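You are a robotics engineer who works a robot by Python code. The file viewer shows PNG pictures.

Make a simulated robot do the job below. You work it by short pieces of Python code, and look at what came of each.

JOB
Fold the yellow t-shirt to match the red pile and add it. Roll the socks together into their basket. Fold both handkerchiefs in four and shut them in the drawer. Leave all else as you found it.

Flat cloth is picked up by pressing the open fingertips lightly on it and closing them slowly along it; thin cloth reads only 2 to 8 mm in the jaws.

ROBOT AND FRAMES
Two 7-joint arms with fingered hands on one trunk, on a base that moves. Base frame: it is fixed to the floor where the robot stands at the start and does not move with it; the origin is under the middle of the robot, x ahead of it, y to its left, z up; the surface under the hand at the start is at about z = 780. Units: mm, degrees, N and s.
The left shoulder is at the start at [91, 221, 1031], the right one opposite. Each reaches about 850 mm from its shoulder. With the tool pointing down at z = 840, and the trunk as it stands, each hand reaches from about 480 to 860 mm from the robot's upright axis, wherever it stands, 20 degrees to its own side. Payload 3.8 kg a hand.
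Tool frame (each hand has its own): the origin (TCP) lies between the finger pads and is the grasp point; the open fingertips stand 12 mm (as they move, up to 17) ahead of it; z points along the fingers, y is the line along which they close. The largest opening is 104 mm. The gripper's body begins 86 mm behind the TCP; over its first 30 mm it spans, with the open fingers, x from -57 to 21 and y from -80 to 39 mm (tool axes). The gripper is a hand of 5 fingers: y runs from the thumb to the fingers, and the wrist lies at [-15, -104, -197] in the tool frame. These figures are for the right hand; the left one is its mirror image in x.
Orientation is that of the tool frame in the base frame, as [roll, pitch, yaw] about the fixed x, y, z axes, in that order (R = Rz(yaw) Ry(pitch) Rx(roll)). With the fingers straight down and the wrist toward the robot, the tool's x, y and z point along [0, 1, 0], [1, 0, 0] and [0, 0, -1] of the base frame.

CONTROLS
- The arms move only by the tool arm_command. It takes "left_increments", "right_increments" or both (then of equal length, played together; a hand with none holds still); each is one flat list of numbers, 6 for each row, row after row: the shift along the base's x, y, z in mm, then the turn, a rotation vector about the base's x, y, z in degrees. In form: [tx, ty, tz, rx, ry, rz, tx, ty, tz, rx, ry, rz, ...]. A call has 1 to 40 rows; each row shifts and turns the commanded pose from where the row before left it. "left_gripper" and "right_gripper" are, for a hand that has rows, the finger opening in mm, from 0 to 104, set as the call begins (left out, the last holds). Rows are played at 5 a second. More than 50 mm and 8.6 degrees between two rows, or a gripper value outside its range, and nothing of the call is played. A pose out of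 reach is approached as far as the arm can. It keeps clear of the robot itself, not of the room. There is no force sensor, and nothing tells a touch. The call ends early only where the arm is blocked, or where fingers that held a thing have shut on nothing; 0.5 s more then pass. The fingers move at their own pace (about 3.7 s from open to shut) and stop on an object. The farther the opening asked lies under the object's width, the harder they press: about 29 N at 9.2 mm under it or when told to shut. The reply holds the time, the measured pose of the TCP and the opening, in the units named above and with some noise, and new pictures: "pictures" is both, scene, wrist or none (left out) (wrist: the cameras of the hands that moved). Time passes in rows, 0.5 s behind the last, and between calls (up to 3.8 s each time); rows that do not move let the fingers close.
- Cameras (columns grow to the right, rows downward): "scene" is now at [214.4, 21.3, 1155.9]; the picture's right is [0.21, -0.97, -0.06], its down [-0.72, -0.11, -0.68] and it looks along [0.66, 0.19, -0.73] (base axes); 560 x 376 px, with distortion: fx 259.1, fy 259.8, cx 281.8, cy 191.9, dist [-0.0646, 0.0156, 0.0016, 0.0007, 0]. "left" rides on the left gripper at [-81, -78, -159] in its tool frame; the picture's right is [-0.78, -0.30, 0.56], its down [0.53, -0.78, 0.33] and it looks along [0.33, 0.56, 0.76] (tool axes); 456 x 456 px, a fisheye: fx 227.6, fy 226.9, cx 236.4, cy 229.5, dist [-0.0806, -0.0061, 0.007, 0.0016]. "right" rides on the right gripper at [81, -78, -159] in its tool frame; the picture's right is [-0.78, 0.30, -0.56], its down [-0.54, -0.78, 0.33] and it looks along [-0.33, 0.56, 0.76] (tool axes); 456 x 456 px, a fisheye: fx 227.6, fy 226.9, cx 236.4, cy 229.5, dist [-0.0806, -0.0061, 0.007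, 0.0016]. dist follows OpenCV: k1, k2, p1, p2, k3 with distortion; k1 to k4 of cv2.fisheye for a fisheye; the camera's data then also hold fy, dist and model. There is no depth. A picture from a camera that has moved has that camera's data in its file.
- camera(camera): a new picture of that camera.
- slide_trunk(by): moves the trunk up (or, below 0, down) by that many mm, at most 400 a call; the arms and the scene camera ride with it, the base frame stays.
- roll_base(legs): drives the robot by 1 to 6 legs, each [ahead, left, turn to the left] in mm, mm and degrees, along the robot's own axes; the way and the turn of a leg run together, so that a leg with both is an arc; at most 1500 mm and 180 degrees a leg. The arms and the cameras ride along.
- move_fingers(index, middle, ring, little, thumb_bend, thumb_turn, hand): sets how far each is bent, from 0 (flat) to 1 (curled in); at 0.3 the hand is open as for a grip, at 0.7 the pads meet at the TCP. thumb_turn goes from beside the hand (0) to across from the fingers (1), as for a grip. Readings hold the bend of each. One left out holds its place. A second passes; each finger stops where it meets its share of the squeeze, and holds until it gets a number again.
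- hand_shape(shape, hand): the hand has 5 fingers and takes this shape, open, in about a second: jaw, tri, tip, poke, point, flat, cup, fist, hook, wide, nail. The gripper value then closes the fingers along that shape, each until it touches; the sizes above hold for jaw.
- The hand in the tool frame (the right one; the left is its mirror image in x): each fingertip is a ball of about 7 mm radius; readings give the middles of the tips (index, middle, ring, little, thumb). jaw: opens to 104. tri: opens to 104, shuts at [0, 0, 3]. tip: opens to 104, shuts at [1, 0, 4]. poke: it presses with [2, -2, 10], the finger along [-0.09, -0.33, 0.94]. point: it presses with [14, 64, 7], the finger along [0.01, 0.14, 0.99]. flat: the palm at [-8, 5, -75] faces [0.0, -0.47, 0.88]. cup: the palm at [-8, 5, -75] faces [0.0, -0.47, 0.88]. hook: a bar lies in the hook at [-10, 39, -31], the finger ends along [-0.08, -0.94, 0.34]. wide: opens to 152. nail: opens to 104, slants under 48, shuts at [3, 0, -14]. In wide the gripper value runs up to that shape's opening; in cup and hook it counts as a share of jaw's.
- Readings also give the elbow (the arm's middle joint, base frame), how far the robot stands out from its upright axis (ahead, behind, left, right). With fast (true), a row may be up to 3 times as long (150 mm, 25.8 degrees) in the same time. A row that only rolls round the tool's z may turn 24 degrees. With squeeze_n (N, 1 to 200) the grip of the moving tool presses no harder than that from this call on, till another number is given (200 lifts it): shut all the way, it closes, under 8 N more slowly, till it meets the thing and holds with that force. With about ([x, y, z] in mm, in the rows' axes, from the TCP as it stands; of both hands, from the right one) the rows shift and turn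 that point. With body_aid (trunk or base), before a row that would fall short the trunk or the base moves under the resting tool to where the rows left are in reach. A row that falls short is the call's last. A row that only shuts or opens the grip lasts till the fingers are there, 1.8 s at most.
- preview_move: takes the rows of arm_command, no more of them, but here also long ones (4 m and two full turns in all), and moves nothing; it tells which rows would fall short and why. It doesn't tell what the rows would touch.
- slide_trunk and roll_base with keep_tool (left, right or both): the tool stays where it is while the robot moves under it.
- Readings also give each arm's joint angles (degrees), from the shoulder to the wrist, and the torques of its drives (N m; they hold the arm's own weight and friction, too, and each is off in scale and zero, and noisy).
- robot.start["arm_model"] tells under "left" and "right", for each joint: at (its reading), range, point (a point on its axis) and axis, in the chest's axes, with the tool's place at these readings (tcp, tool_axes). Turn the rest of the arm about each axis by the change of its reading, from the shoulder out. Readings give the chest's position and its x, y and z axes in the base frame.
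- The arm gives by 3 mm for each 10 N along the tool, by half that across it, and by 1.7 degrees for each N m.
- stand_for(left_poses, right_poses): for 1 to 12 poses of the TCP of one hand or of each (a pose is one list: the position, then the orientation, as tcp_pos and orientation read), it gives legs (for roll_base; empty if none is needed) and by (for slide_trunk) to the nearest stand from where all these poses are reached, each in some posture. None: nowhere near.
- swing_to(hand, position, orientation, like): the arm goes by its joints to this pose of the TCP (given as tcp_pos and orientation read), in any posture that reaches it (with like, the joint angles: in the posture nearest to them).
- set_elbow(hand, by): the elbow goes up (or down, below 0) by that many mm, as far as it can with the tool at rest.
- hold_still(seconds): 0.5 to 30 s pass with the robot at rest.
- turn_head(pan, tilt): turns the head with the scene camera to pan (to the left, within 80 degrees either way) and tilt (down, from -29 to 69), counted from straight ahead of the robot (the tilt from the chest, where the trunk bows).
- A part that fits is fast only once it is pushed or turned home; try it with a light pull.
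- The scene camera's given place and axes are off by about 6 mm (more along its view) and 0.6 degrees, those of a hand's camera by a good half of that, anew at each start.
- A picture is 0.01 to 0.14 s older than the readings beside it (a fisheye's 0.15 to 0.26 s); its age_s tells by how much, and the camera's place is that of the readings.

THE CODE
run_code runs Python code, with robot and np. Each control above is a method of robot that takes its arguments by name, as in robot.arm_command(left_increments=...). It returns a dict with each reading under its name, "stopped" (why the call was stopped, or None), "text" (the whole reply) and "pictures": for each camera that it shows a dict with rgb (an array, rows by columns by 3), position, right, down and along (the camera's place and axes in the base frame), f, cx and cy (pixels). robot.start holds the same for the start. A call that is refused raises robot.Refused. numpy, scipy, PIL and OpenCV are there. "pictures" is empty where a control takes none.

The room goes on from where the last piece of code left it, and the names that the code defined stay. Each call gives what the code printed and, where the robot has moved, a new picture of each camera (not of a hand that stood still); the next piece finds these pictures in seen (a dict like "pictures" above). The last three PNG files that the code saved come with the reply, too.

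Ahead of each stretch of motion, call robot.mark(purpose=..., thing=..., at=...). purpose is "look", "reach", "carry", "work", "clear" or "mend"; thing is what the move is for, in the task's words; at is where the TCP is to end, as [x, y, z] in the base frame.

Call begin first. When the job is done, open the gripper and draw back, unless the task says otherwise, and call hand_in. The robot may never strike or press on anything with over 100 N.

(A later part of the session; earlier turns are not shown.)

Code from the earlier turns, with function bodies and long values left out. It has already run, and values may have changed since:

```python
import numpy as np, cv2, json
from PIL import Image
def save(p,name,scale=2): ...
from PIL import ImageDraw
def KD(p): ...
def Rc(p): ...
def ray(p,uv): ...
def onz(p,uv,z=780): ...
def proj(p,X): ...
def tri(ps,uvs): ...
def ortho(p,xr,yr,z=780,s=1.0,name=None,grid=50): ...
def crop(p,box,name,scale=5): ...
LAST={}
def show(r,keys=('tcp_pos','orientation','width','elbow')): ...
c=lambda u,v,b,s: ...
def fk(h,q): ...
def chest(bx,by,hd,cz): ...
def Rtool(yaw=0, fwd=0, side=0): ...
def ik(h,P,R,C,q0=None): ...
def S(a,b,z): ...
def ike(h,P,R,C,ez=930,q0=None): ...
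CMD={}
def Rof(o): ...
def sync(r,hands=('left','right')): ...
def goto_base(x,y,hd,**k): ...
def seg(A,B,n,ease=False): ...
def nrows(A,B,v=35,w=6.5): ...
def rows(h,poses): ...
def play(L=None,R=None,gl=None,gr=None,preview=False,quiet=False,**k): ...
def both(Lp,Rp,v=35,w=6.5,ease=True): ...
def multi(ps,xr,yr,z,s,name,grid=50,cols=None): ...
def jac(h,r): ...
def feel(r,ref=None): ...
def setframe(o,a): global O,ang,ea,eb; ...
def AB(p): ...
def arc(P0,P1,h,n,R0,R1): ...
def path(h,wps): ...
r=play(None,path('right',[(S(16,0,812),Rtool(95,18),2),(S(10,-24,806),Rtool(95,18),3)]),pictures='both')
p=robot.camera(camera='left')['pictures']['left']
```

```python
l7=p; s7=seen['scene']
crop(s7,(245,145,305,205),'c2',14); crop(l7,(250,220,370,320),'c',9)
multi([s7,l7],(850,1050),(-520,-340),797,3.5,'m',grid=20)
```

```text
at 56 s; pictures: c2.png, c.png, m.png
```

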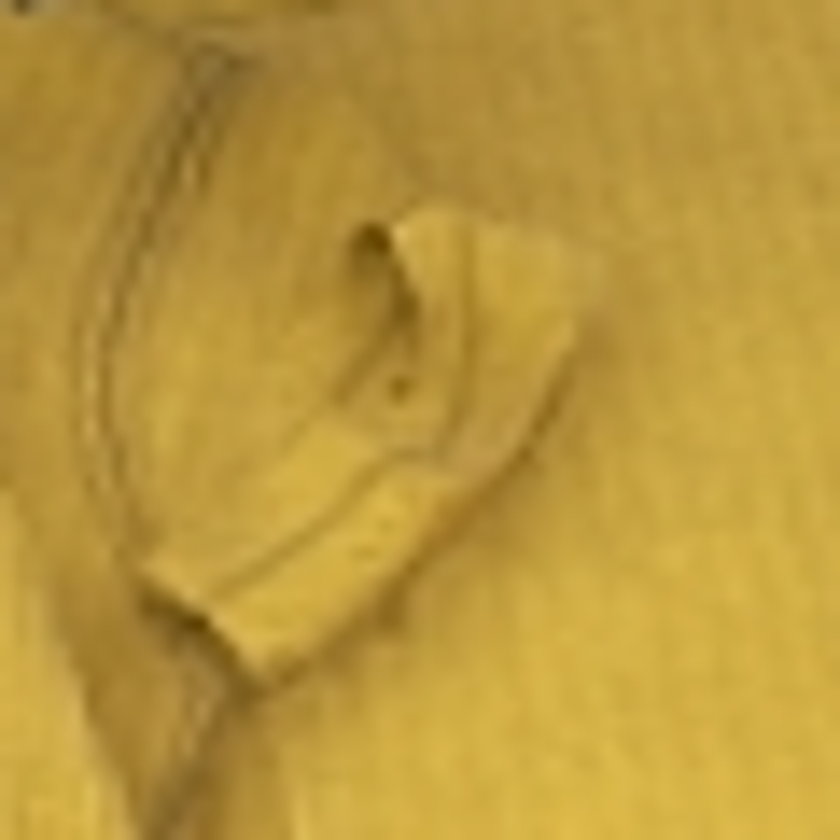

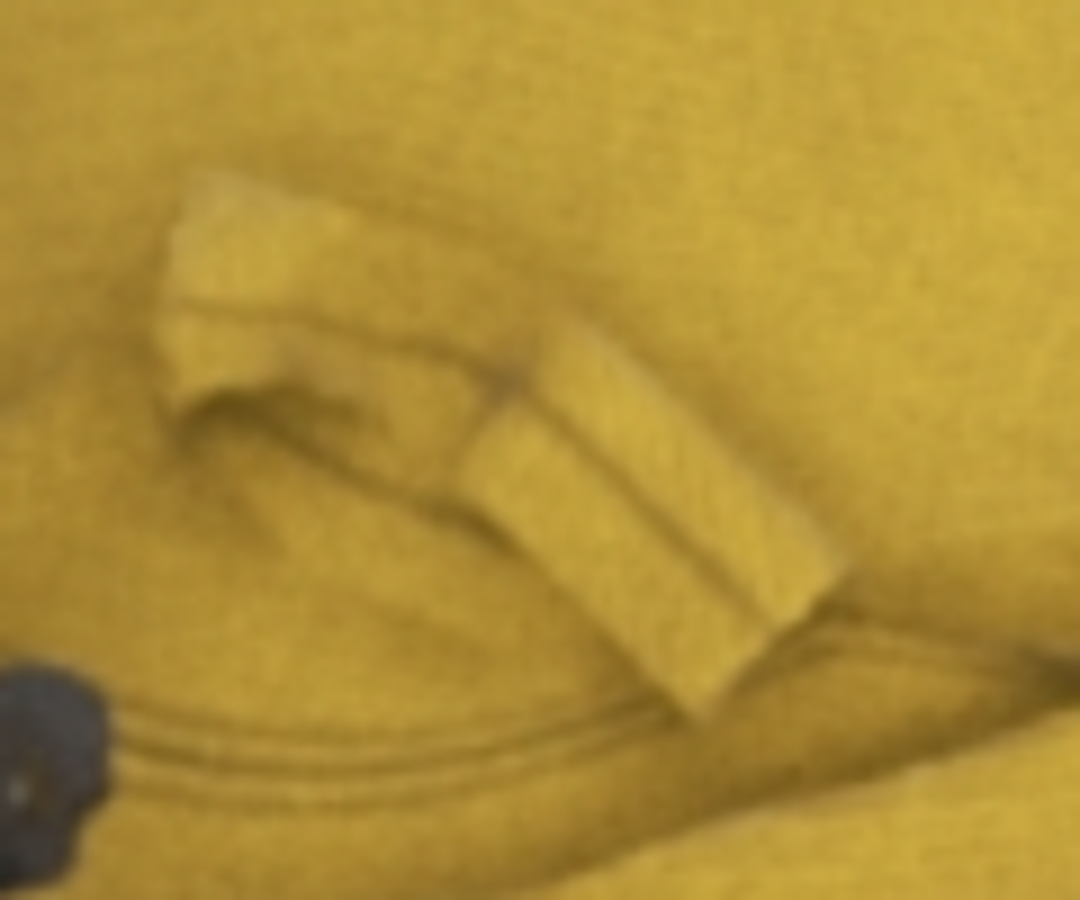

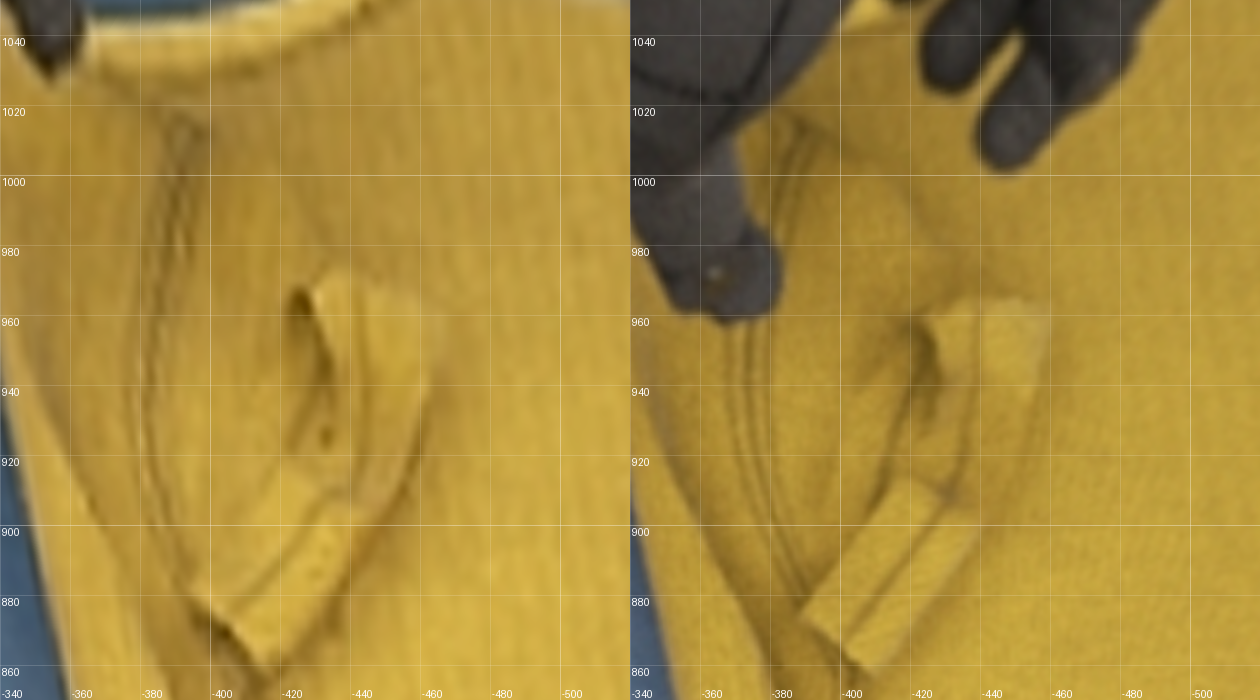

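```python
robot.mark(purpose='mend',thing='yellow t-shirt, left sleeve cuff',at=[945,-428,802])
L=path('left',[((944,-426,835),Rtool(-78,1),4),((944,-427,812),Rtool(-80,1),3)])
ref=play(L,None,gl=22)
r=play(path('left',[((944,-427,803),Rtool(-80,1),2)]),None,pictures='wrist',quiet=True); feel(r,ref)
crop(r['pictures']['left'],(190,210,330,340),'c',7)
```

```text
t 57.7 stopped: None
  left [945.6, -426.1, 810.7] [178.9, 0.1, 9.9] 21.2 [626.9, -224.0, 985.9]
  right [619.0, -477.5, 804.5] [162.3, 0.1, -175.1] 0.0 [486.9, -922.0, 940.8]
  base [298.2, -482.8, 2.5] chest [326.9, -479.5, 1103.1] [-179.0, 278.0]
left cmd [ 944. -427.  803.] err [ 1.8  0.5 -1.3] w 21.2 tipz [  3.7   3.8   0.2 -12.4   3. ] tau [13.93, -1.13, 4.15, 3.94, 0.43, 0.34, -0.02] F~[-0.3 -0.1  0.7]
right cmd [ 617.9 -476.9  806. ] err [ 1.1 -0.6 -1.5] w 0.0 tipz [  5.1   4.4   0.3 -12.5   2.5] tau [6.05, 4.28, 4.31, 4.61, 0.36, 0.71, -0.02] F~[0.2 0.  0.1]
at 58 s; pictures: scene, left, c.png
```

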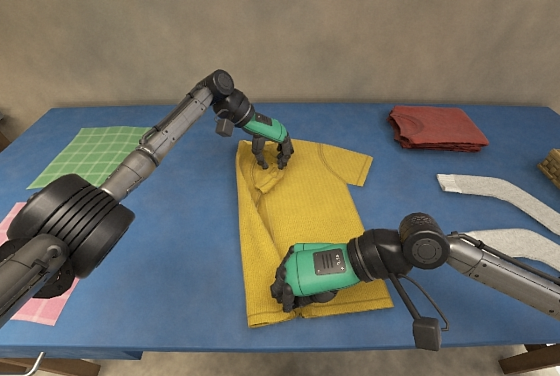

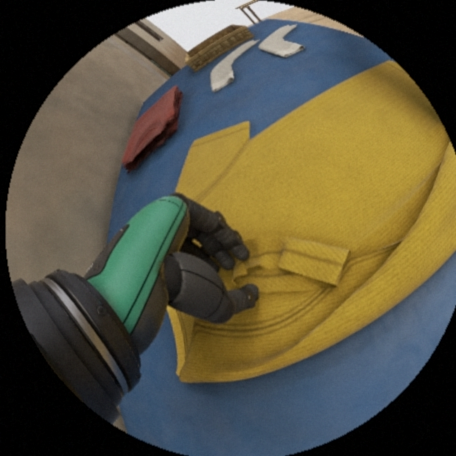

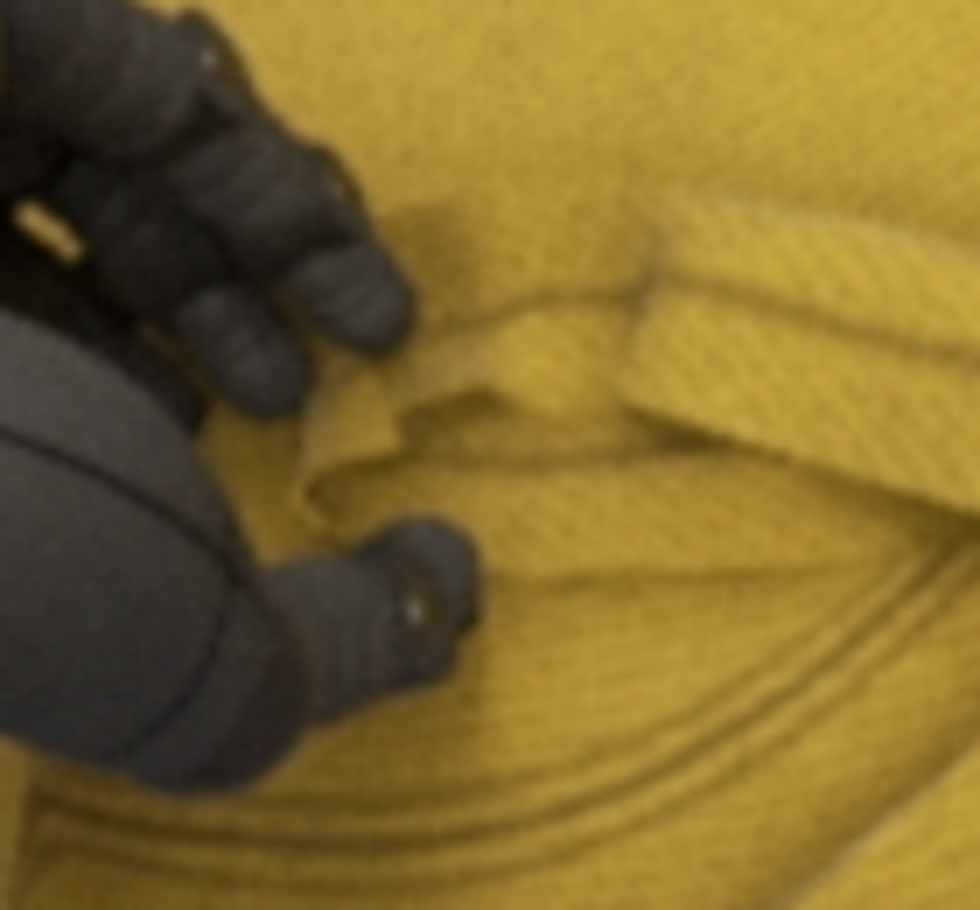

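```python
r=play(path('left',[((944,-427,801),Rtool(-80,1),1),((944,-427,801),Rtool(-80,1),5)]),None,gl=0,quiet=True); print(r['left_fingertips'])
setframe([605,-448],4.6)
L=arc(CMD['left'][0],S(368,255,840),105,14,CMD['left'][1],Rtool(-65,5))
R=arc(CMD['right'][0],S(24,170,818),55,14,CMD['right'][1],Rtool(95,-5))
pv=play(L,R,preview=True)
if 'every row' in pv['text']:
    r=play(L,R,pictures='both')
    multi([r['pictures'][k] for k in('scene','left')],(560,1160),(-720,-150),784,1.2,'m')
```

```text
[[-6.0, 3.6, 3.7], [11.3, -1.0, 4.2], [28.6, -0.4, 0.2], [41.6, 2.1, -12.0], [1.1, -3.4, 3.2]]
every row is in reach
left fingertips at the last pose, as now bent (base frame): [[947.0, -170.0, 835.0], [962.0, -160.0, 835.0], [978.0, -152.0, 839.0], [991.0, -147.0, 851.0], [954.0, -164.0, 837.0]]
right fingertips at the last pose, as now bent (base frame): [[608.0, -275.0, 812.0], [622.0, -274.0, 812.0], [643.0, -276.0, 816.0], [658.0, -270.0, 828.0], [615.0, -282.0, 814.0]]
t 63.6 stopped: None
  left [952.9, -163.6, 838.6] [174.9, 0.4, 24.9] 0.0 [594.0, -112.1, 1003.0]
  right [615.7, -276.8, 815.7] [-175.0, 0.1, -174.9] 0.0 [622.0, -679.9, 937.9]
  base [298.2, -482.8, 2.5] chest [327.1, -479.3, 1103.0] [-179.0, 278.0]
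at 64 s; pictures: scene, right, left, m.png
```

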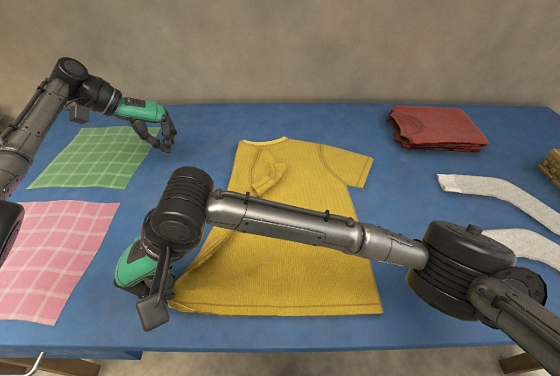

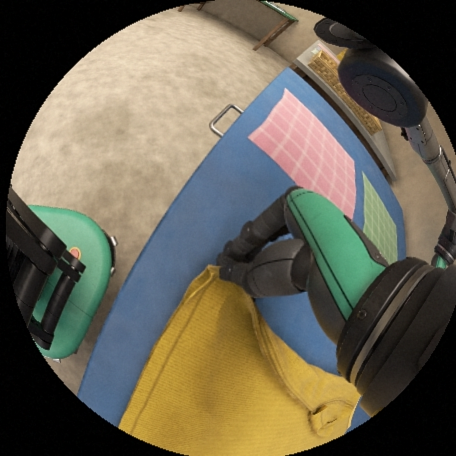

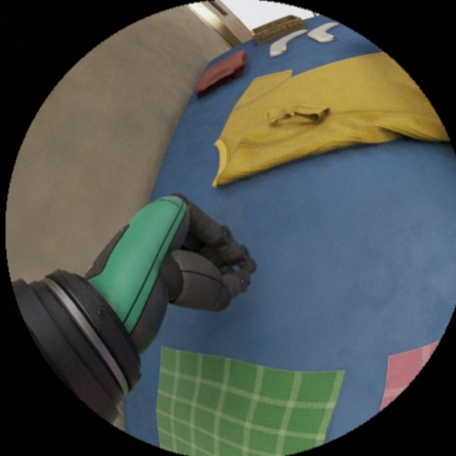

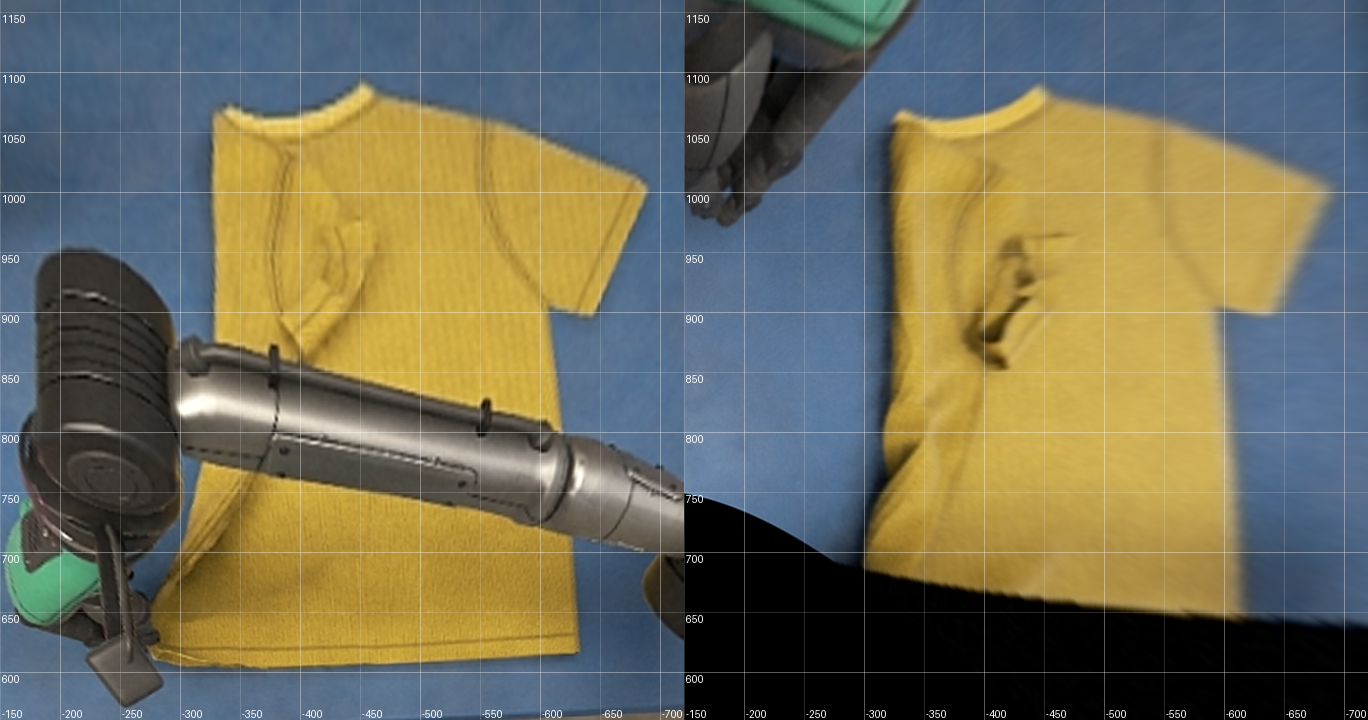

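```python
robot.mark(purpose='mend',thing='yellow t-shirt, left sleeve cuff',at=[936,-432,798])
L=path('left',[((945,-300,860),Rtool(-72,2),4),((936,-425,838),Rtool(-78,1),4),((936,-430,816),Rtool(-80,1),2)])
ref=play(L,None,gl=32,pictures='wrist')
crop(ref['pictures']['left'],(190,210,370,340),'c',6)
multi([ref['pictures']['left']],(850,1050),(-520,-340),795,3.5,'m',grid=20)
```

```text
t 66.0 stopped: None
  left [937.9, -428.8, 814.1] [178.9, 0.4, 9.9] 30.2 [622.9, -218.2, 978.9]
  right [616.0, -277.1, 815.6] [-174.9, 0.0, -174.9] 0.0 [622.0, -679.9, 937.9]
  base [298.2, -482.8, 2.5] chest [327.0, -479.6, 1103.3] [-179.0, 278.0]
at 66 s; pictures: scene, left, c.png, m.png
```

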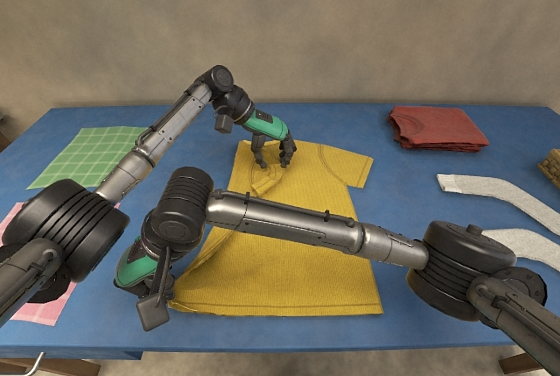

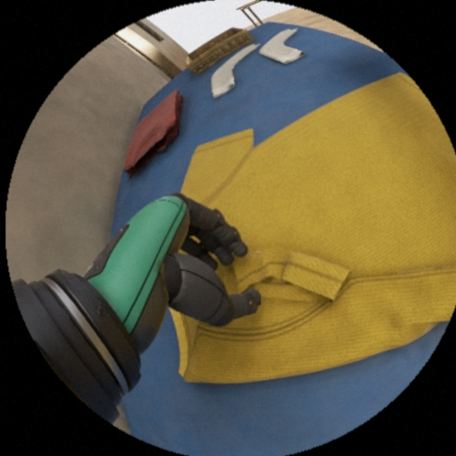

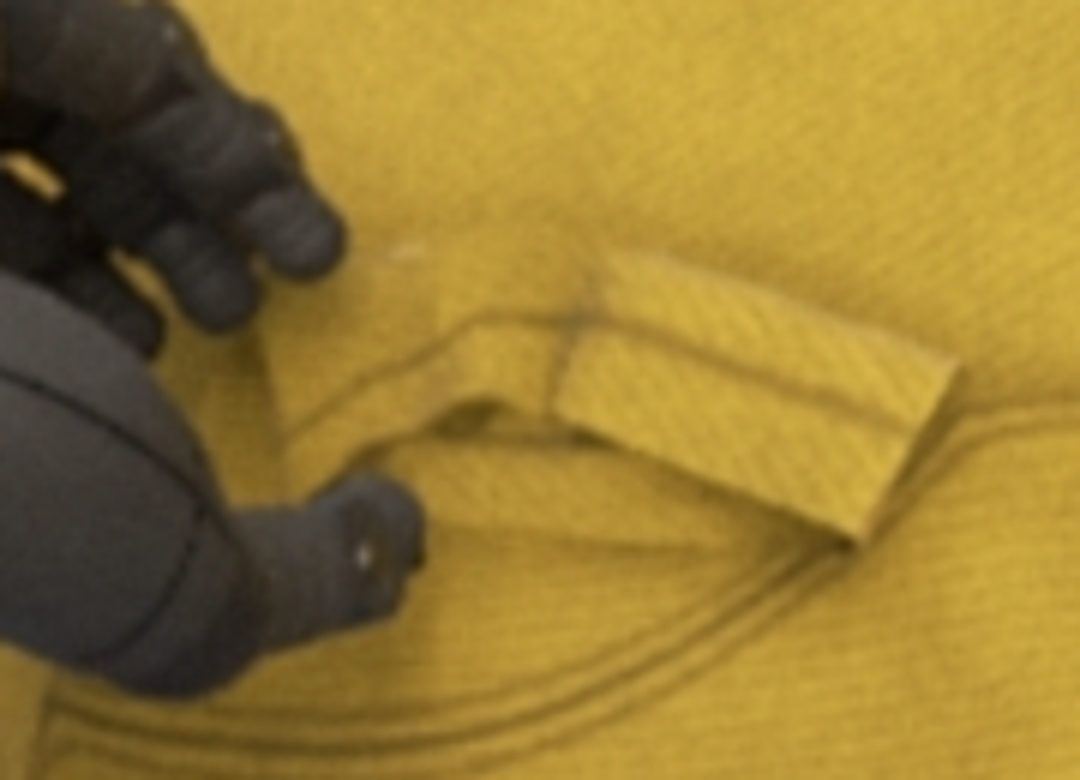

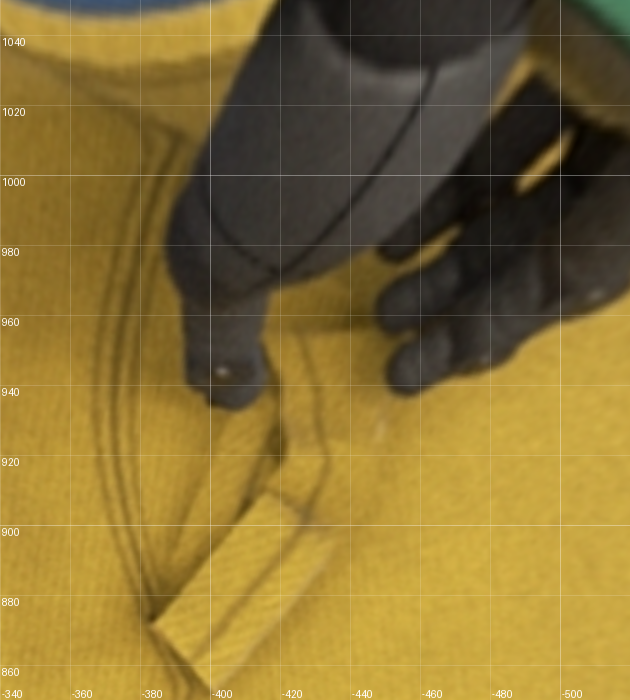

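```python
r=play(path('left',[((931,-433,806),Rtool(-80,1),2),((931,-433,798),Rtool(-80,1),2)]),None,gl=26,quiet=True); feel(r,ref)
```

```text
left cmd [ 931. -433.  798.] err [ 2.   1.2 -1. ] w 25.2 tipz [  3.4   3.6   0.4 -12.    3.1] tau [12.62, -1.36, 3.94, 3.74, 0.26, 0.31, 0.0] F~[-0.1  0.6  2.4]
right cmd [ 615.3 -276.6  818. ] err [ 0.5 -0.5 -2.3] w 0.0 tipz [  4.7   4.4   0.3 -12.5   3.3] tau [9.91, -3.69, 5.63, 4.2, -0.03, 0.73, -0.07] F~[ 0.2 -0.3  0.3]
at 67 s; pictures: scene, left
```

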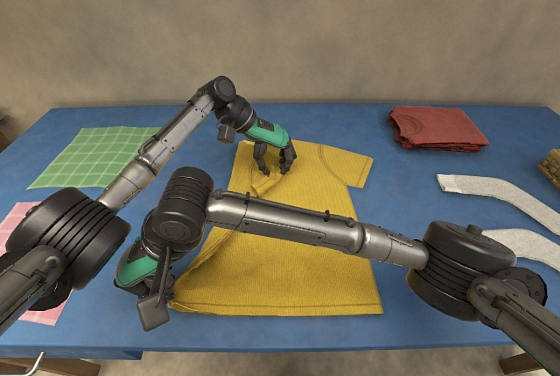

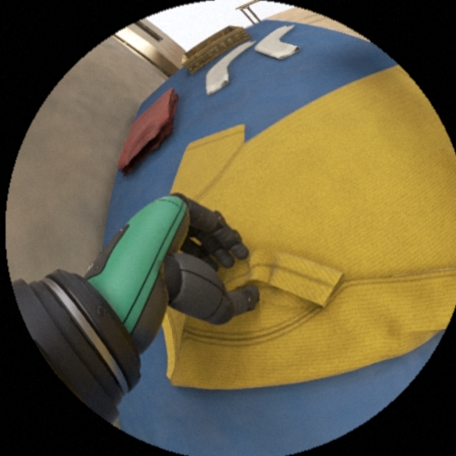

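```python
r=play(path('left',[((931,-433,797),Rtool(-80,1),1),((931,-433,797),Rtool(-80,1),6)]),None,gl=0,quiet=True,pictures='wrist'); print(r['left_fingertips']); feel(r,ref)
crop(r['pictures']['left'],(190,210,370,340),'c',5)
r=play(path('left',[((932,-425,840),Rtool(-80,1),3)]),None,quiet=True,pictures='wrist')
crop(r['pictures']['left'],(190,210,370,380),'c2',5)
```

```text
[[-6.0, 4.1, 3.3], [11.1, 4.3, 3.9], [28.0, -0.4, 0.5], [41.8, 2.1, -13.1], [1.3, -8.8, 3.4]]
left cmd [ 931. -433.  797.] err [2.  0.7 0. ] w 0.0 tipz [  3.3   3.9   0.5 -13.1   3.4] tau [12.31, -0.74, 3.49, 3.3, 0.13, 0.22, 0.03] F~[ 0.1 -0.1  3. ]
right cmd [ 615.3 -276.6  818. ] err [ 0.3 -0.5 -2.3] w 0.0 tipz [  4.7   4.4   0.3 -12.5   3.3] tau [10.11, -3.56, 6.0, 4.26, -0.04, 0.66, -0.03] F~[ 0.   0.4 -0.6]
at 70 s; pictures: scene, left, c.png, c2.png
```

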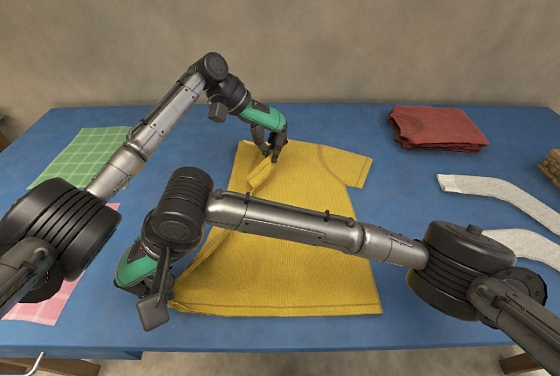

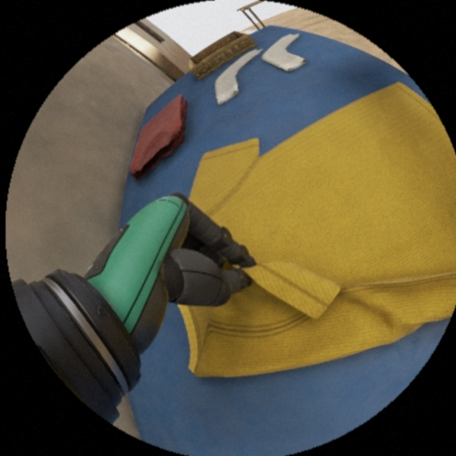

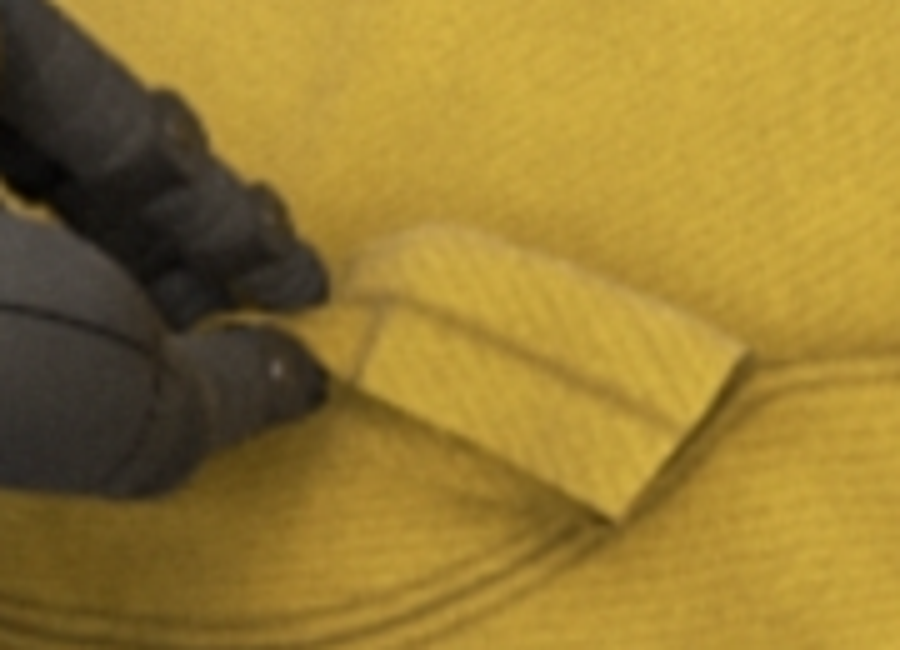

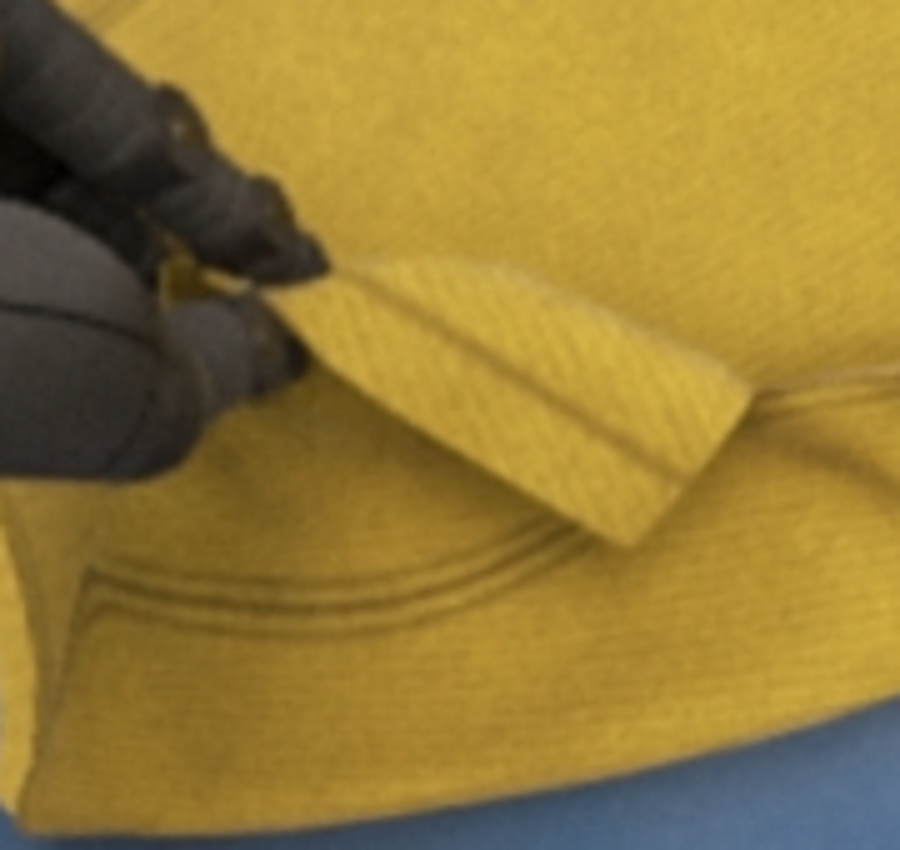

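```python
setframe([600,-451],6.2)
L=path('left',[(S(350,50,900),Rtool(-76,1),3),(S(352,120,915),Rtool(-72,2),3),(S(355,200,885),Rtool(-66,4),3),(S(358,245,840),Rtool(-62,5),3)])
r=play(L,None,pictures='both')
multi([r['pictures'][k] for k in('scene','left')],(560,1160),(-720,-150),784,1.2,'m')
```

```text
t 73.1 stopped: None
  left [931.2, -167.9, 838.5] [174.9, 0.2, 27.8] 0.0 [565.1, -88.9, 974.8]
  right [615.9, -277.0, 815.6] [-174.9, 0.0, -174.9] 0.0 [622.0, -679.9, 937.9]
  base [298.2, -482.8, 2.5] chest [327.0, -479.4, 1103.0] [-179.0, 278.0]
at 73 s; pictures: scene, left, m.png
```

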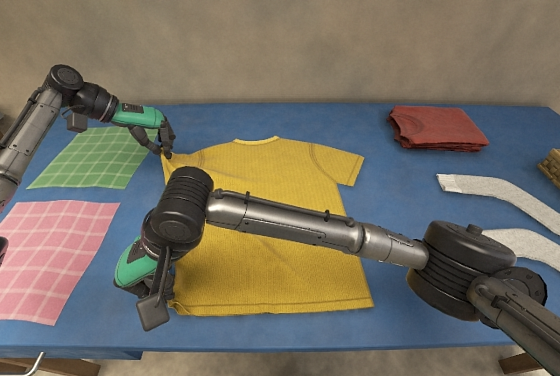

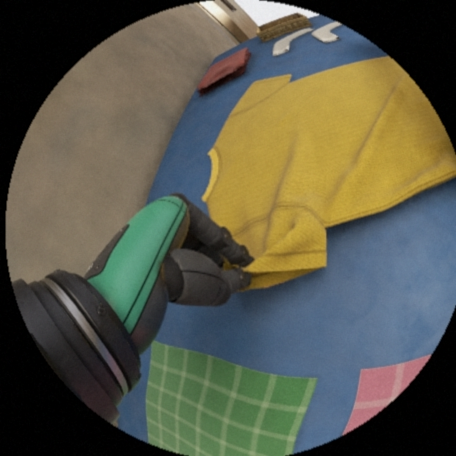

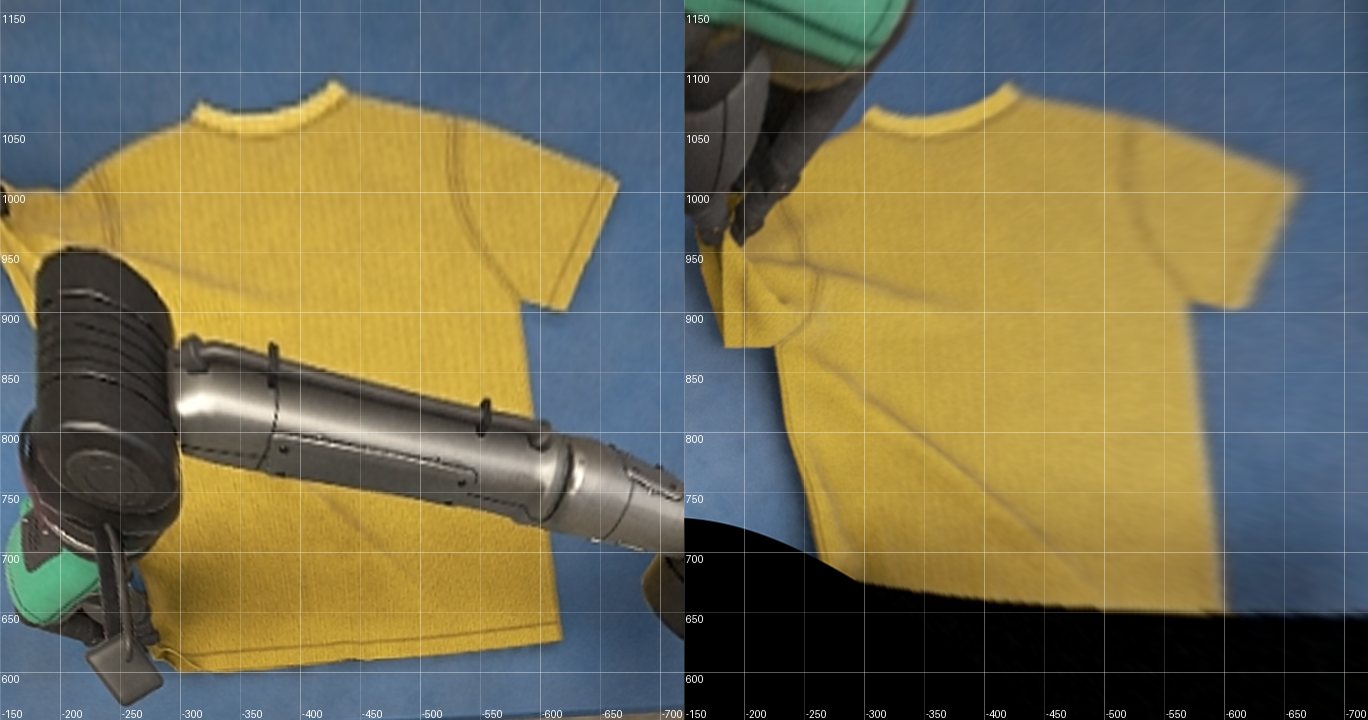

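```python
setframe([604,-437],7.5)
robot.mark(purpose='work',thing='yellow t-shirt, fold the left side in',at=S(360,-25,803).tolist())
def foldpath(h,a,bf,Rr,z0,ths,Rs,sgn=1,k=0.92):
    out=[]
    for th,Q in zip(ths,Rs):
        t=np.radians(th); f=1-(1-k)*abs(np.sin(2*t))
        out.append((S(a,sgn*(bf+Rr*f*np.cos(t)),z0+Rr*f*np.sin(t)),Q))
    return out
def rots(R0,R1,n): return [q for _,q in seg((np.zeros(3),R0),(np.zeros(3),R1),n)]
ths=np.linspace(32,160,12)
L=foldpath('left',360,93,128,792,ths,rots(CMD['left'][1],Rtool(-78,-8),12))
R=foldpath('right',31,93,62,794,ths,rots(CMD['right'][1],Rtool(97,15),12))
L+=seg(L[-1],(S(360,-24,805),Rtool(-78,-8)),3); R+=seg(R[-1],(S(31,40,803),Rtool(97,15)),3)
pv=play(L,R,preview=True)
if 'every row' in pv['text']:
    r=play(L,R,pictures='both')
    multi([r['pictures'][k] for k in('scene','left')],(560,1160),(-720,-250),784,1.4,'m')
```

```text
every row is in reach
left fingertips at the last pose, as now bent (base frame): [[958.0, -420.0, 798.0], [978.0, -412.0, 800.0], [992.0, -406.0, 804.0], [1007.0, -408.0, 816.0], [965.0, -410.0, 801.0]]
right fingertips at the last pose, as now bent (base frame): [[621.0, -390.0, 798.0], [636.0, -389.0, 798.0], [657.0, -391.0, 801.0], [673.0, -390.0, 814.0], [629.0, -397.0, 798.0]]
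t 76.6 stopped: None
  left [965.1, -412.7, 803.9] [-172.1, 0.2, 11.6] 0.0 [643.0, -270.9, 1033.0]
  right [630.0, -394.2, 801.7] [165.4, 0.2, -173.0] 0.0 [547.9, -846.0, 909.8]
  base [298.1, -482.8, 2.5] chest [326.5, -479.4, 1103.4] [-179.0, 278.0]
at 77 s; pictures: scene, right, left, m.png
```

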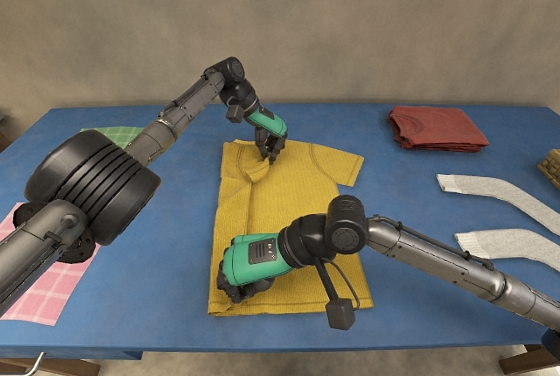

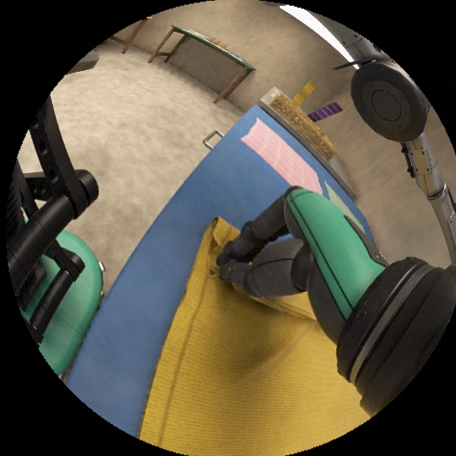

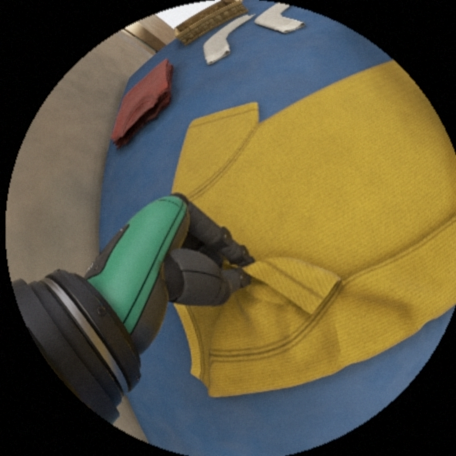

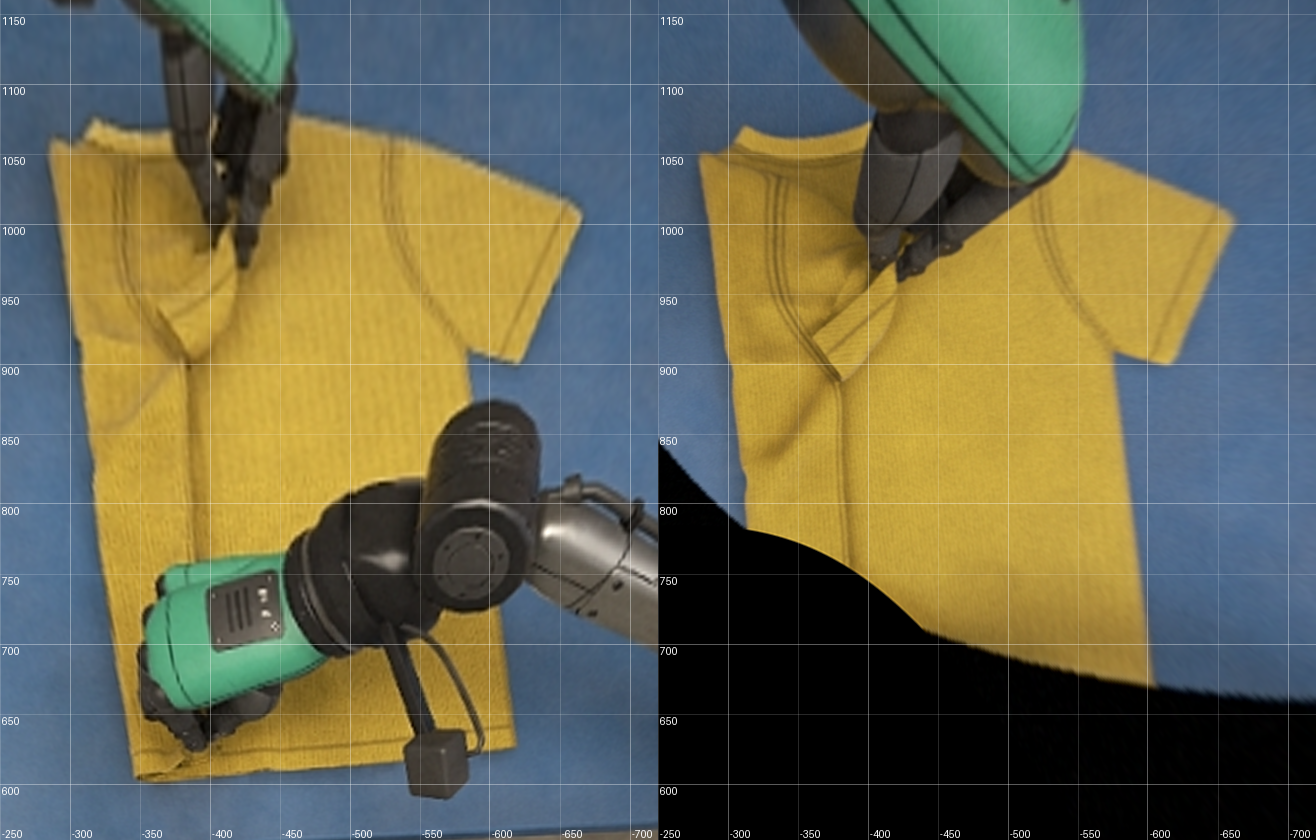

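```python
robot.mark(purpose='clear',thing='yellow t-shirt, left side',at=S(360,-38,850).tolist())
L=path('left',[(S(360,-26,805),Rtool(-78,-5),2),(S(360,-34,808),Rtool(-76,0),3),(S(358,-40,845),Rtool(-72,0),2)])
R=path('right',[(S(31,38,804),Rtool(97,10),2),(S(31,30,807),Rtool(97,3),3),(S(31,24,845),Rtool(95,0),2)])
r=play(L,R,gl=32,gr=32,quiet=True)
robot.mark(purpose='reach',thing='yellow t-shirt, right sleeve and hem corner',at=[996,-632,815])
L=path('left',[((900,-380,870),Rtool(-72,0),6),((720,-440,865),Rtool(-80,0),6),((648,-586,835),Rtool(-85,1),5),((648,-588,818),Rtool(-85,1),1)])
R=path('right',[((700,-590,870),Rtool(85,0),6),((900,-650,865),Rtool(72,0),6),((994,-632,835),Rtool(66,1),5),((995,-632,818),Rtool(66,1),1)])
pv=play(L,R,preview=True)
if 'every row' in pv['text']:
    ref=play(L,R,pictures='both')
    multi([ref['pictures'][k] for k in('scene','left','right')],(560,1160),(-720,-250),782,1.1,'m')
```

```text
every row is in reach
left fingertips at the last pose, as now bent (base frame): [[645.0, -611.0, 813.0], [662.0, -609.0, 813.0], [678.0, -609.0, 816.0], [694.0, -609.0, 829.0], [647.0, -563.0, 813.0]]
right fingertips at the last pose, as now bent (base frame): [[999.0, -608.0, 813.0], [1014.0, -616.0, 813.0], [1029.0, -622.0, 817.0], [1045.0, -626.0, 829.0], [985.0, -654.0, 814.0]]
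t 82.6 stopped: None
  left [648.7, -587.3, 817.5] [178.7, 0.2, 4.7] 31.9 [550.0, -192.9, 884.2]
  right [995.3, -631.8, 816.1] [179.2, 0.1, 156.2] 33.9 [640.1, -788.9, 1006.1]
  base [298.1, -482.8, 2.5] chest [327.1, -479.5, 1102.6] [-179.0, 278.0]
at 83 s; pictures: scene, right, left, m.png
```

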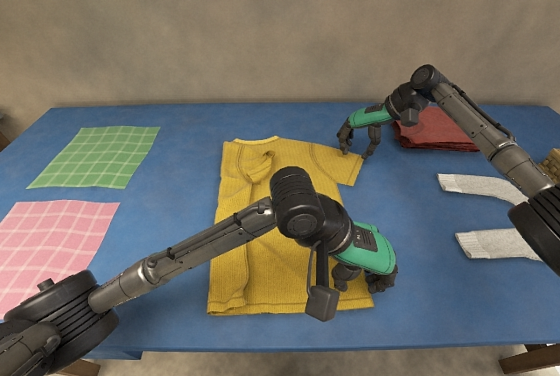

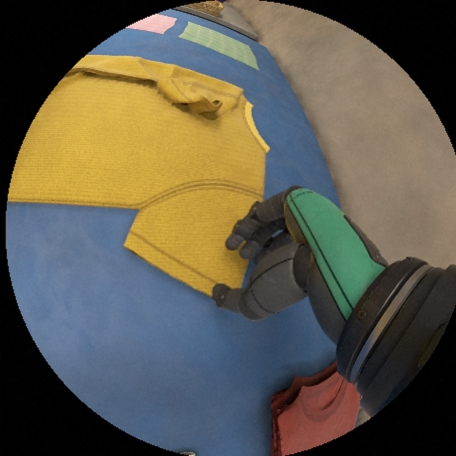

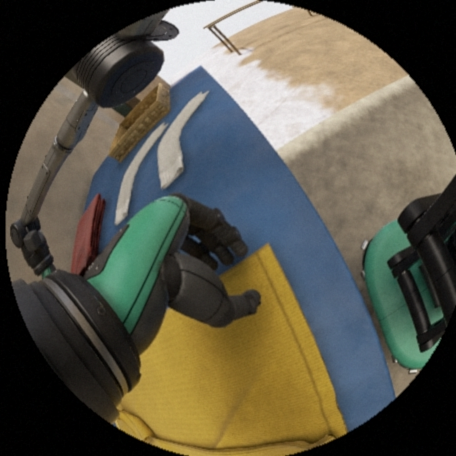

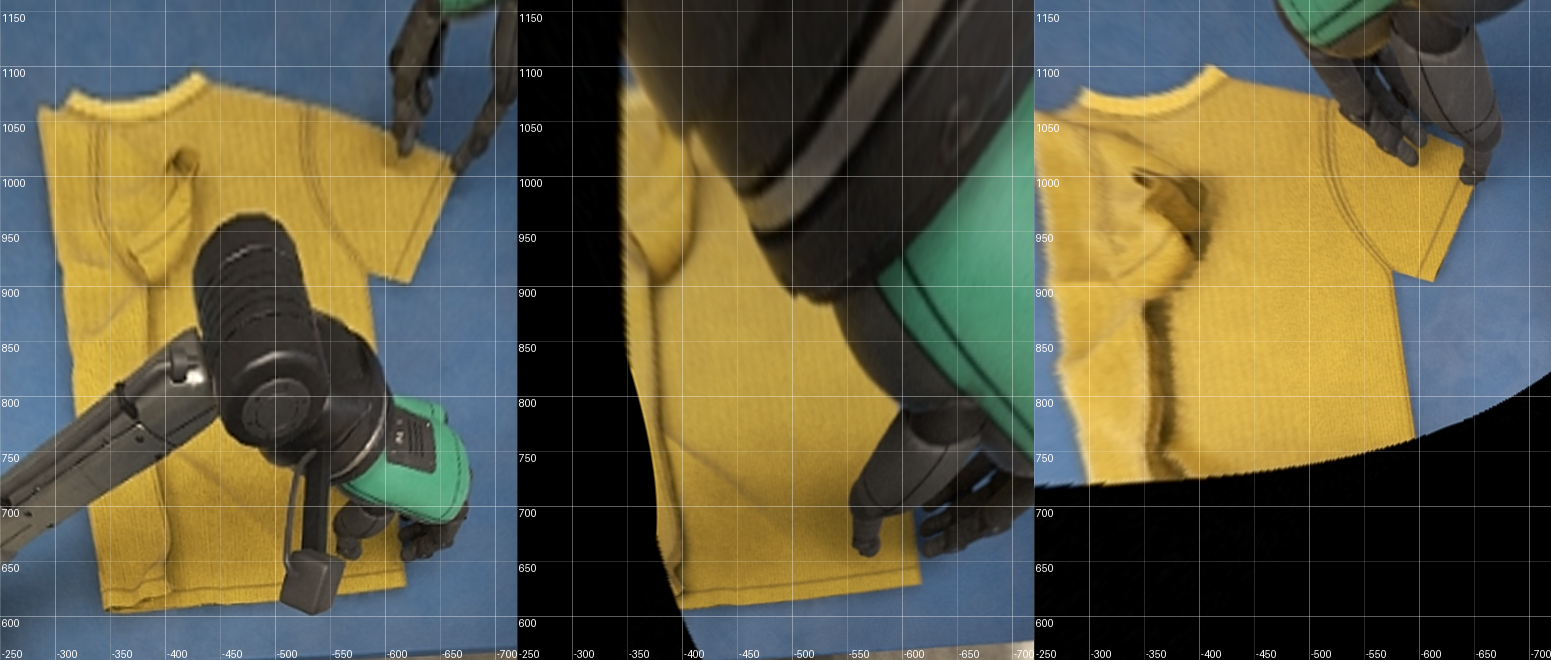

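```python
def tips(h,r=None):
    r=r or LAST; return np.array(r[h+'_tcp_pos'])+np.array(r[h+'_fingertips'])@Rof(r[h+'_orientation']).T
def annot(p,h,name,box=(180,190,320,330),s=7,zf=None,r=None):
    im=Image.fromarray(p['rgb']).crop(box); im=im.resize((im.width*s,im.height*s),Image.BICUBIC); d=ImageDraw.Draw(im)
    T=tips(h,r)
    for X in T[[0,1,2,4]]:
        u=(proj(p,X)[0]+.5-box[:2])*s; rad=7*p['f']/np.linalg.norm(X-p['position'])*s
        d.ellipse([u[0]-rad,u[1]-rad,u[0]+rad,u[1]+rad],outline=(0,255,255))
        if zf:
            u=(proj(p,np.r_[X[:2],zf])[0]+.5-box[:2])*s; d.ellipse([u[0]-4,u[1]-4,u[0]+4,u[1]+4],fill=(255,0,0))
    im.save(name+'.png')
annot(seen['right'],'right','c',(160,190,300,330),zf=783); annot(seen['left'],'left','c2',zf=783)
```

```text
at 83 s; pictures: c.png, c2.png
```

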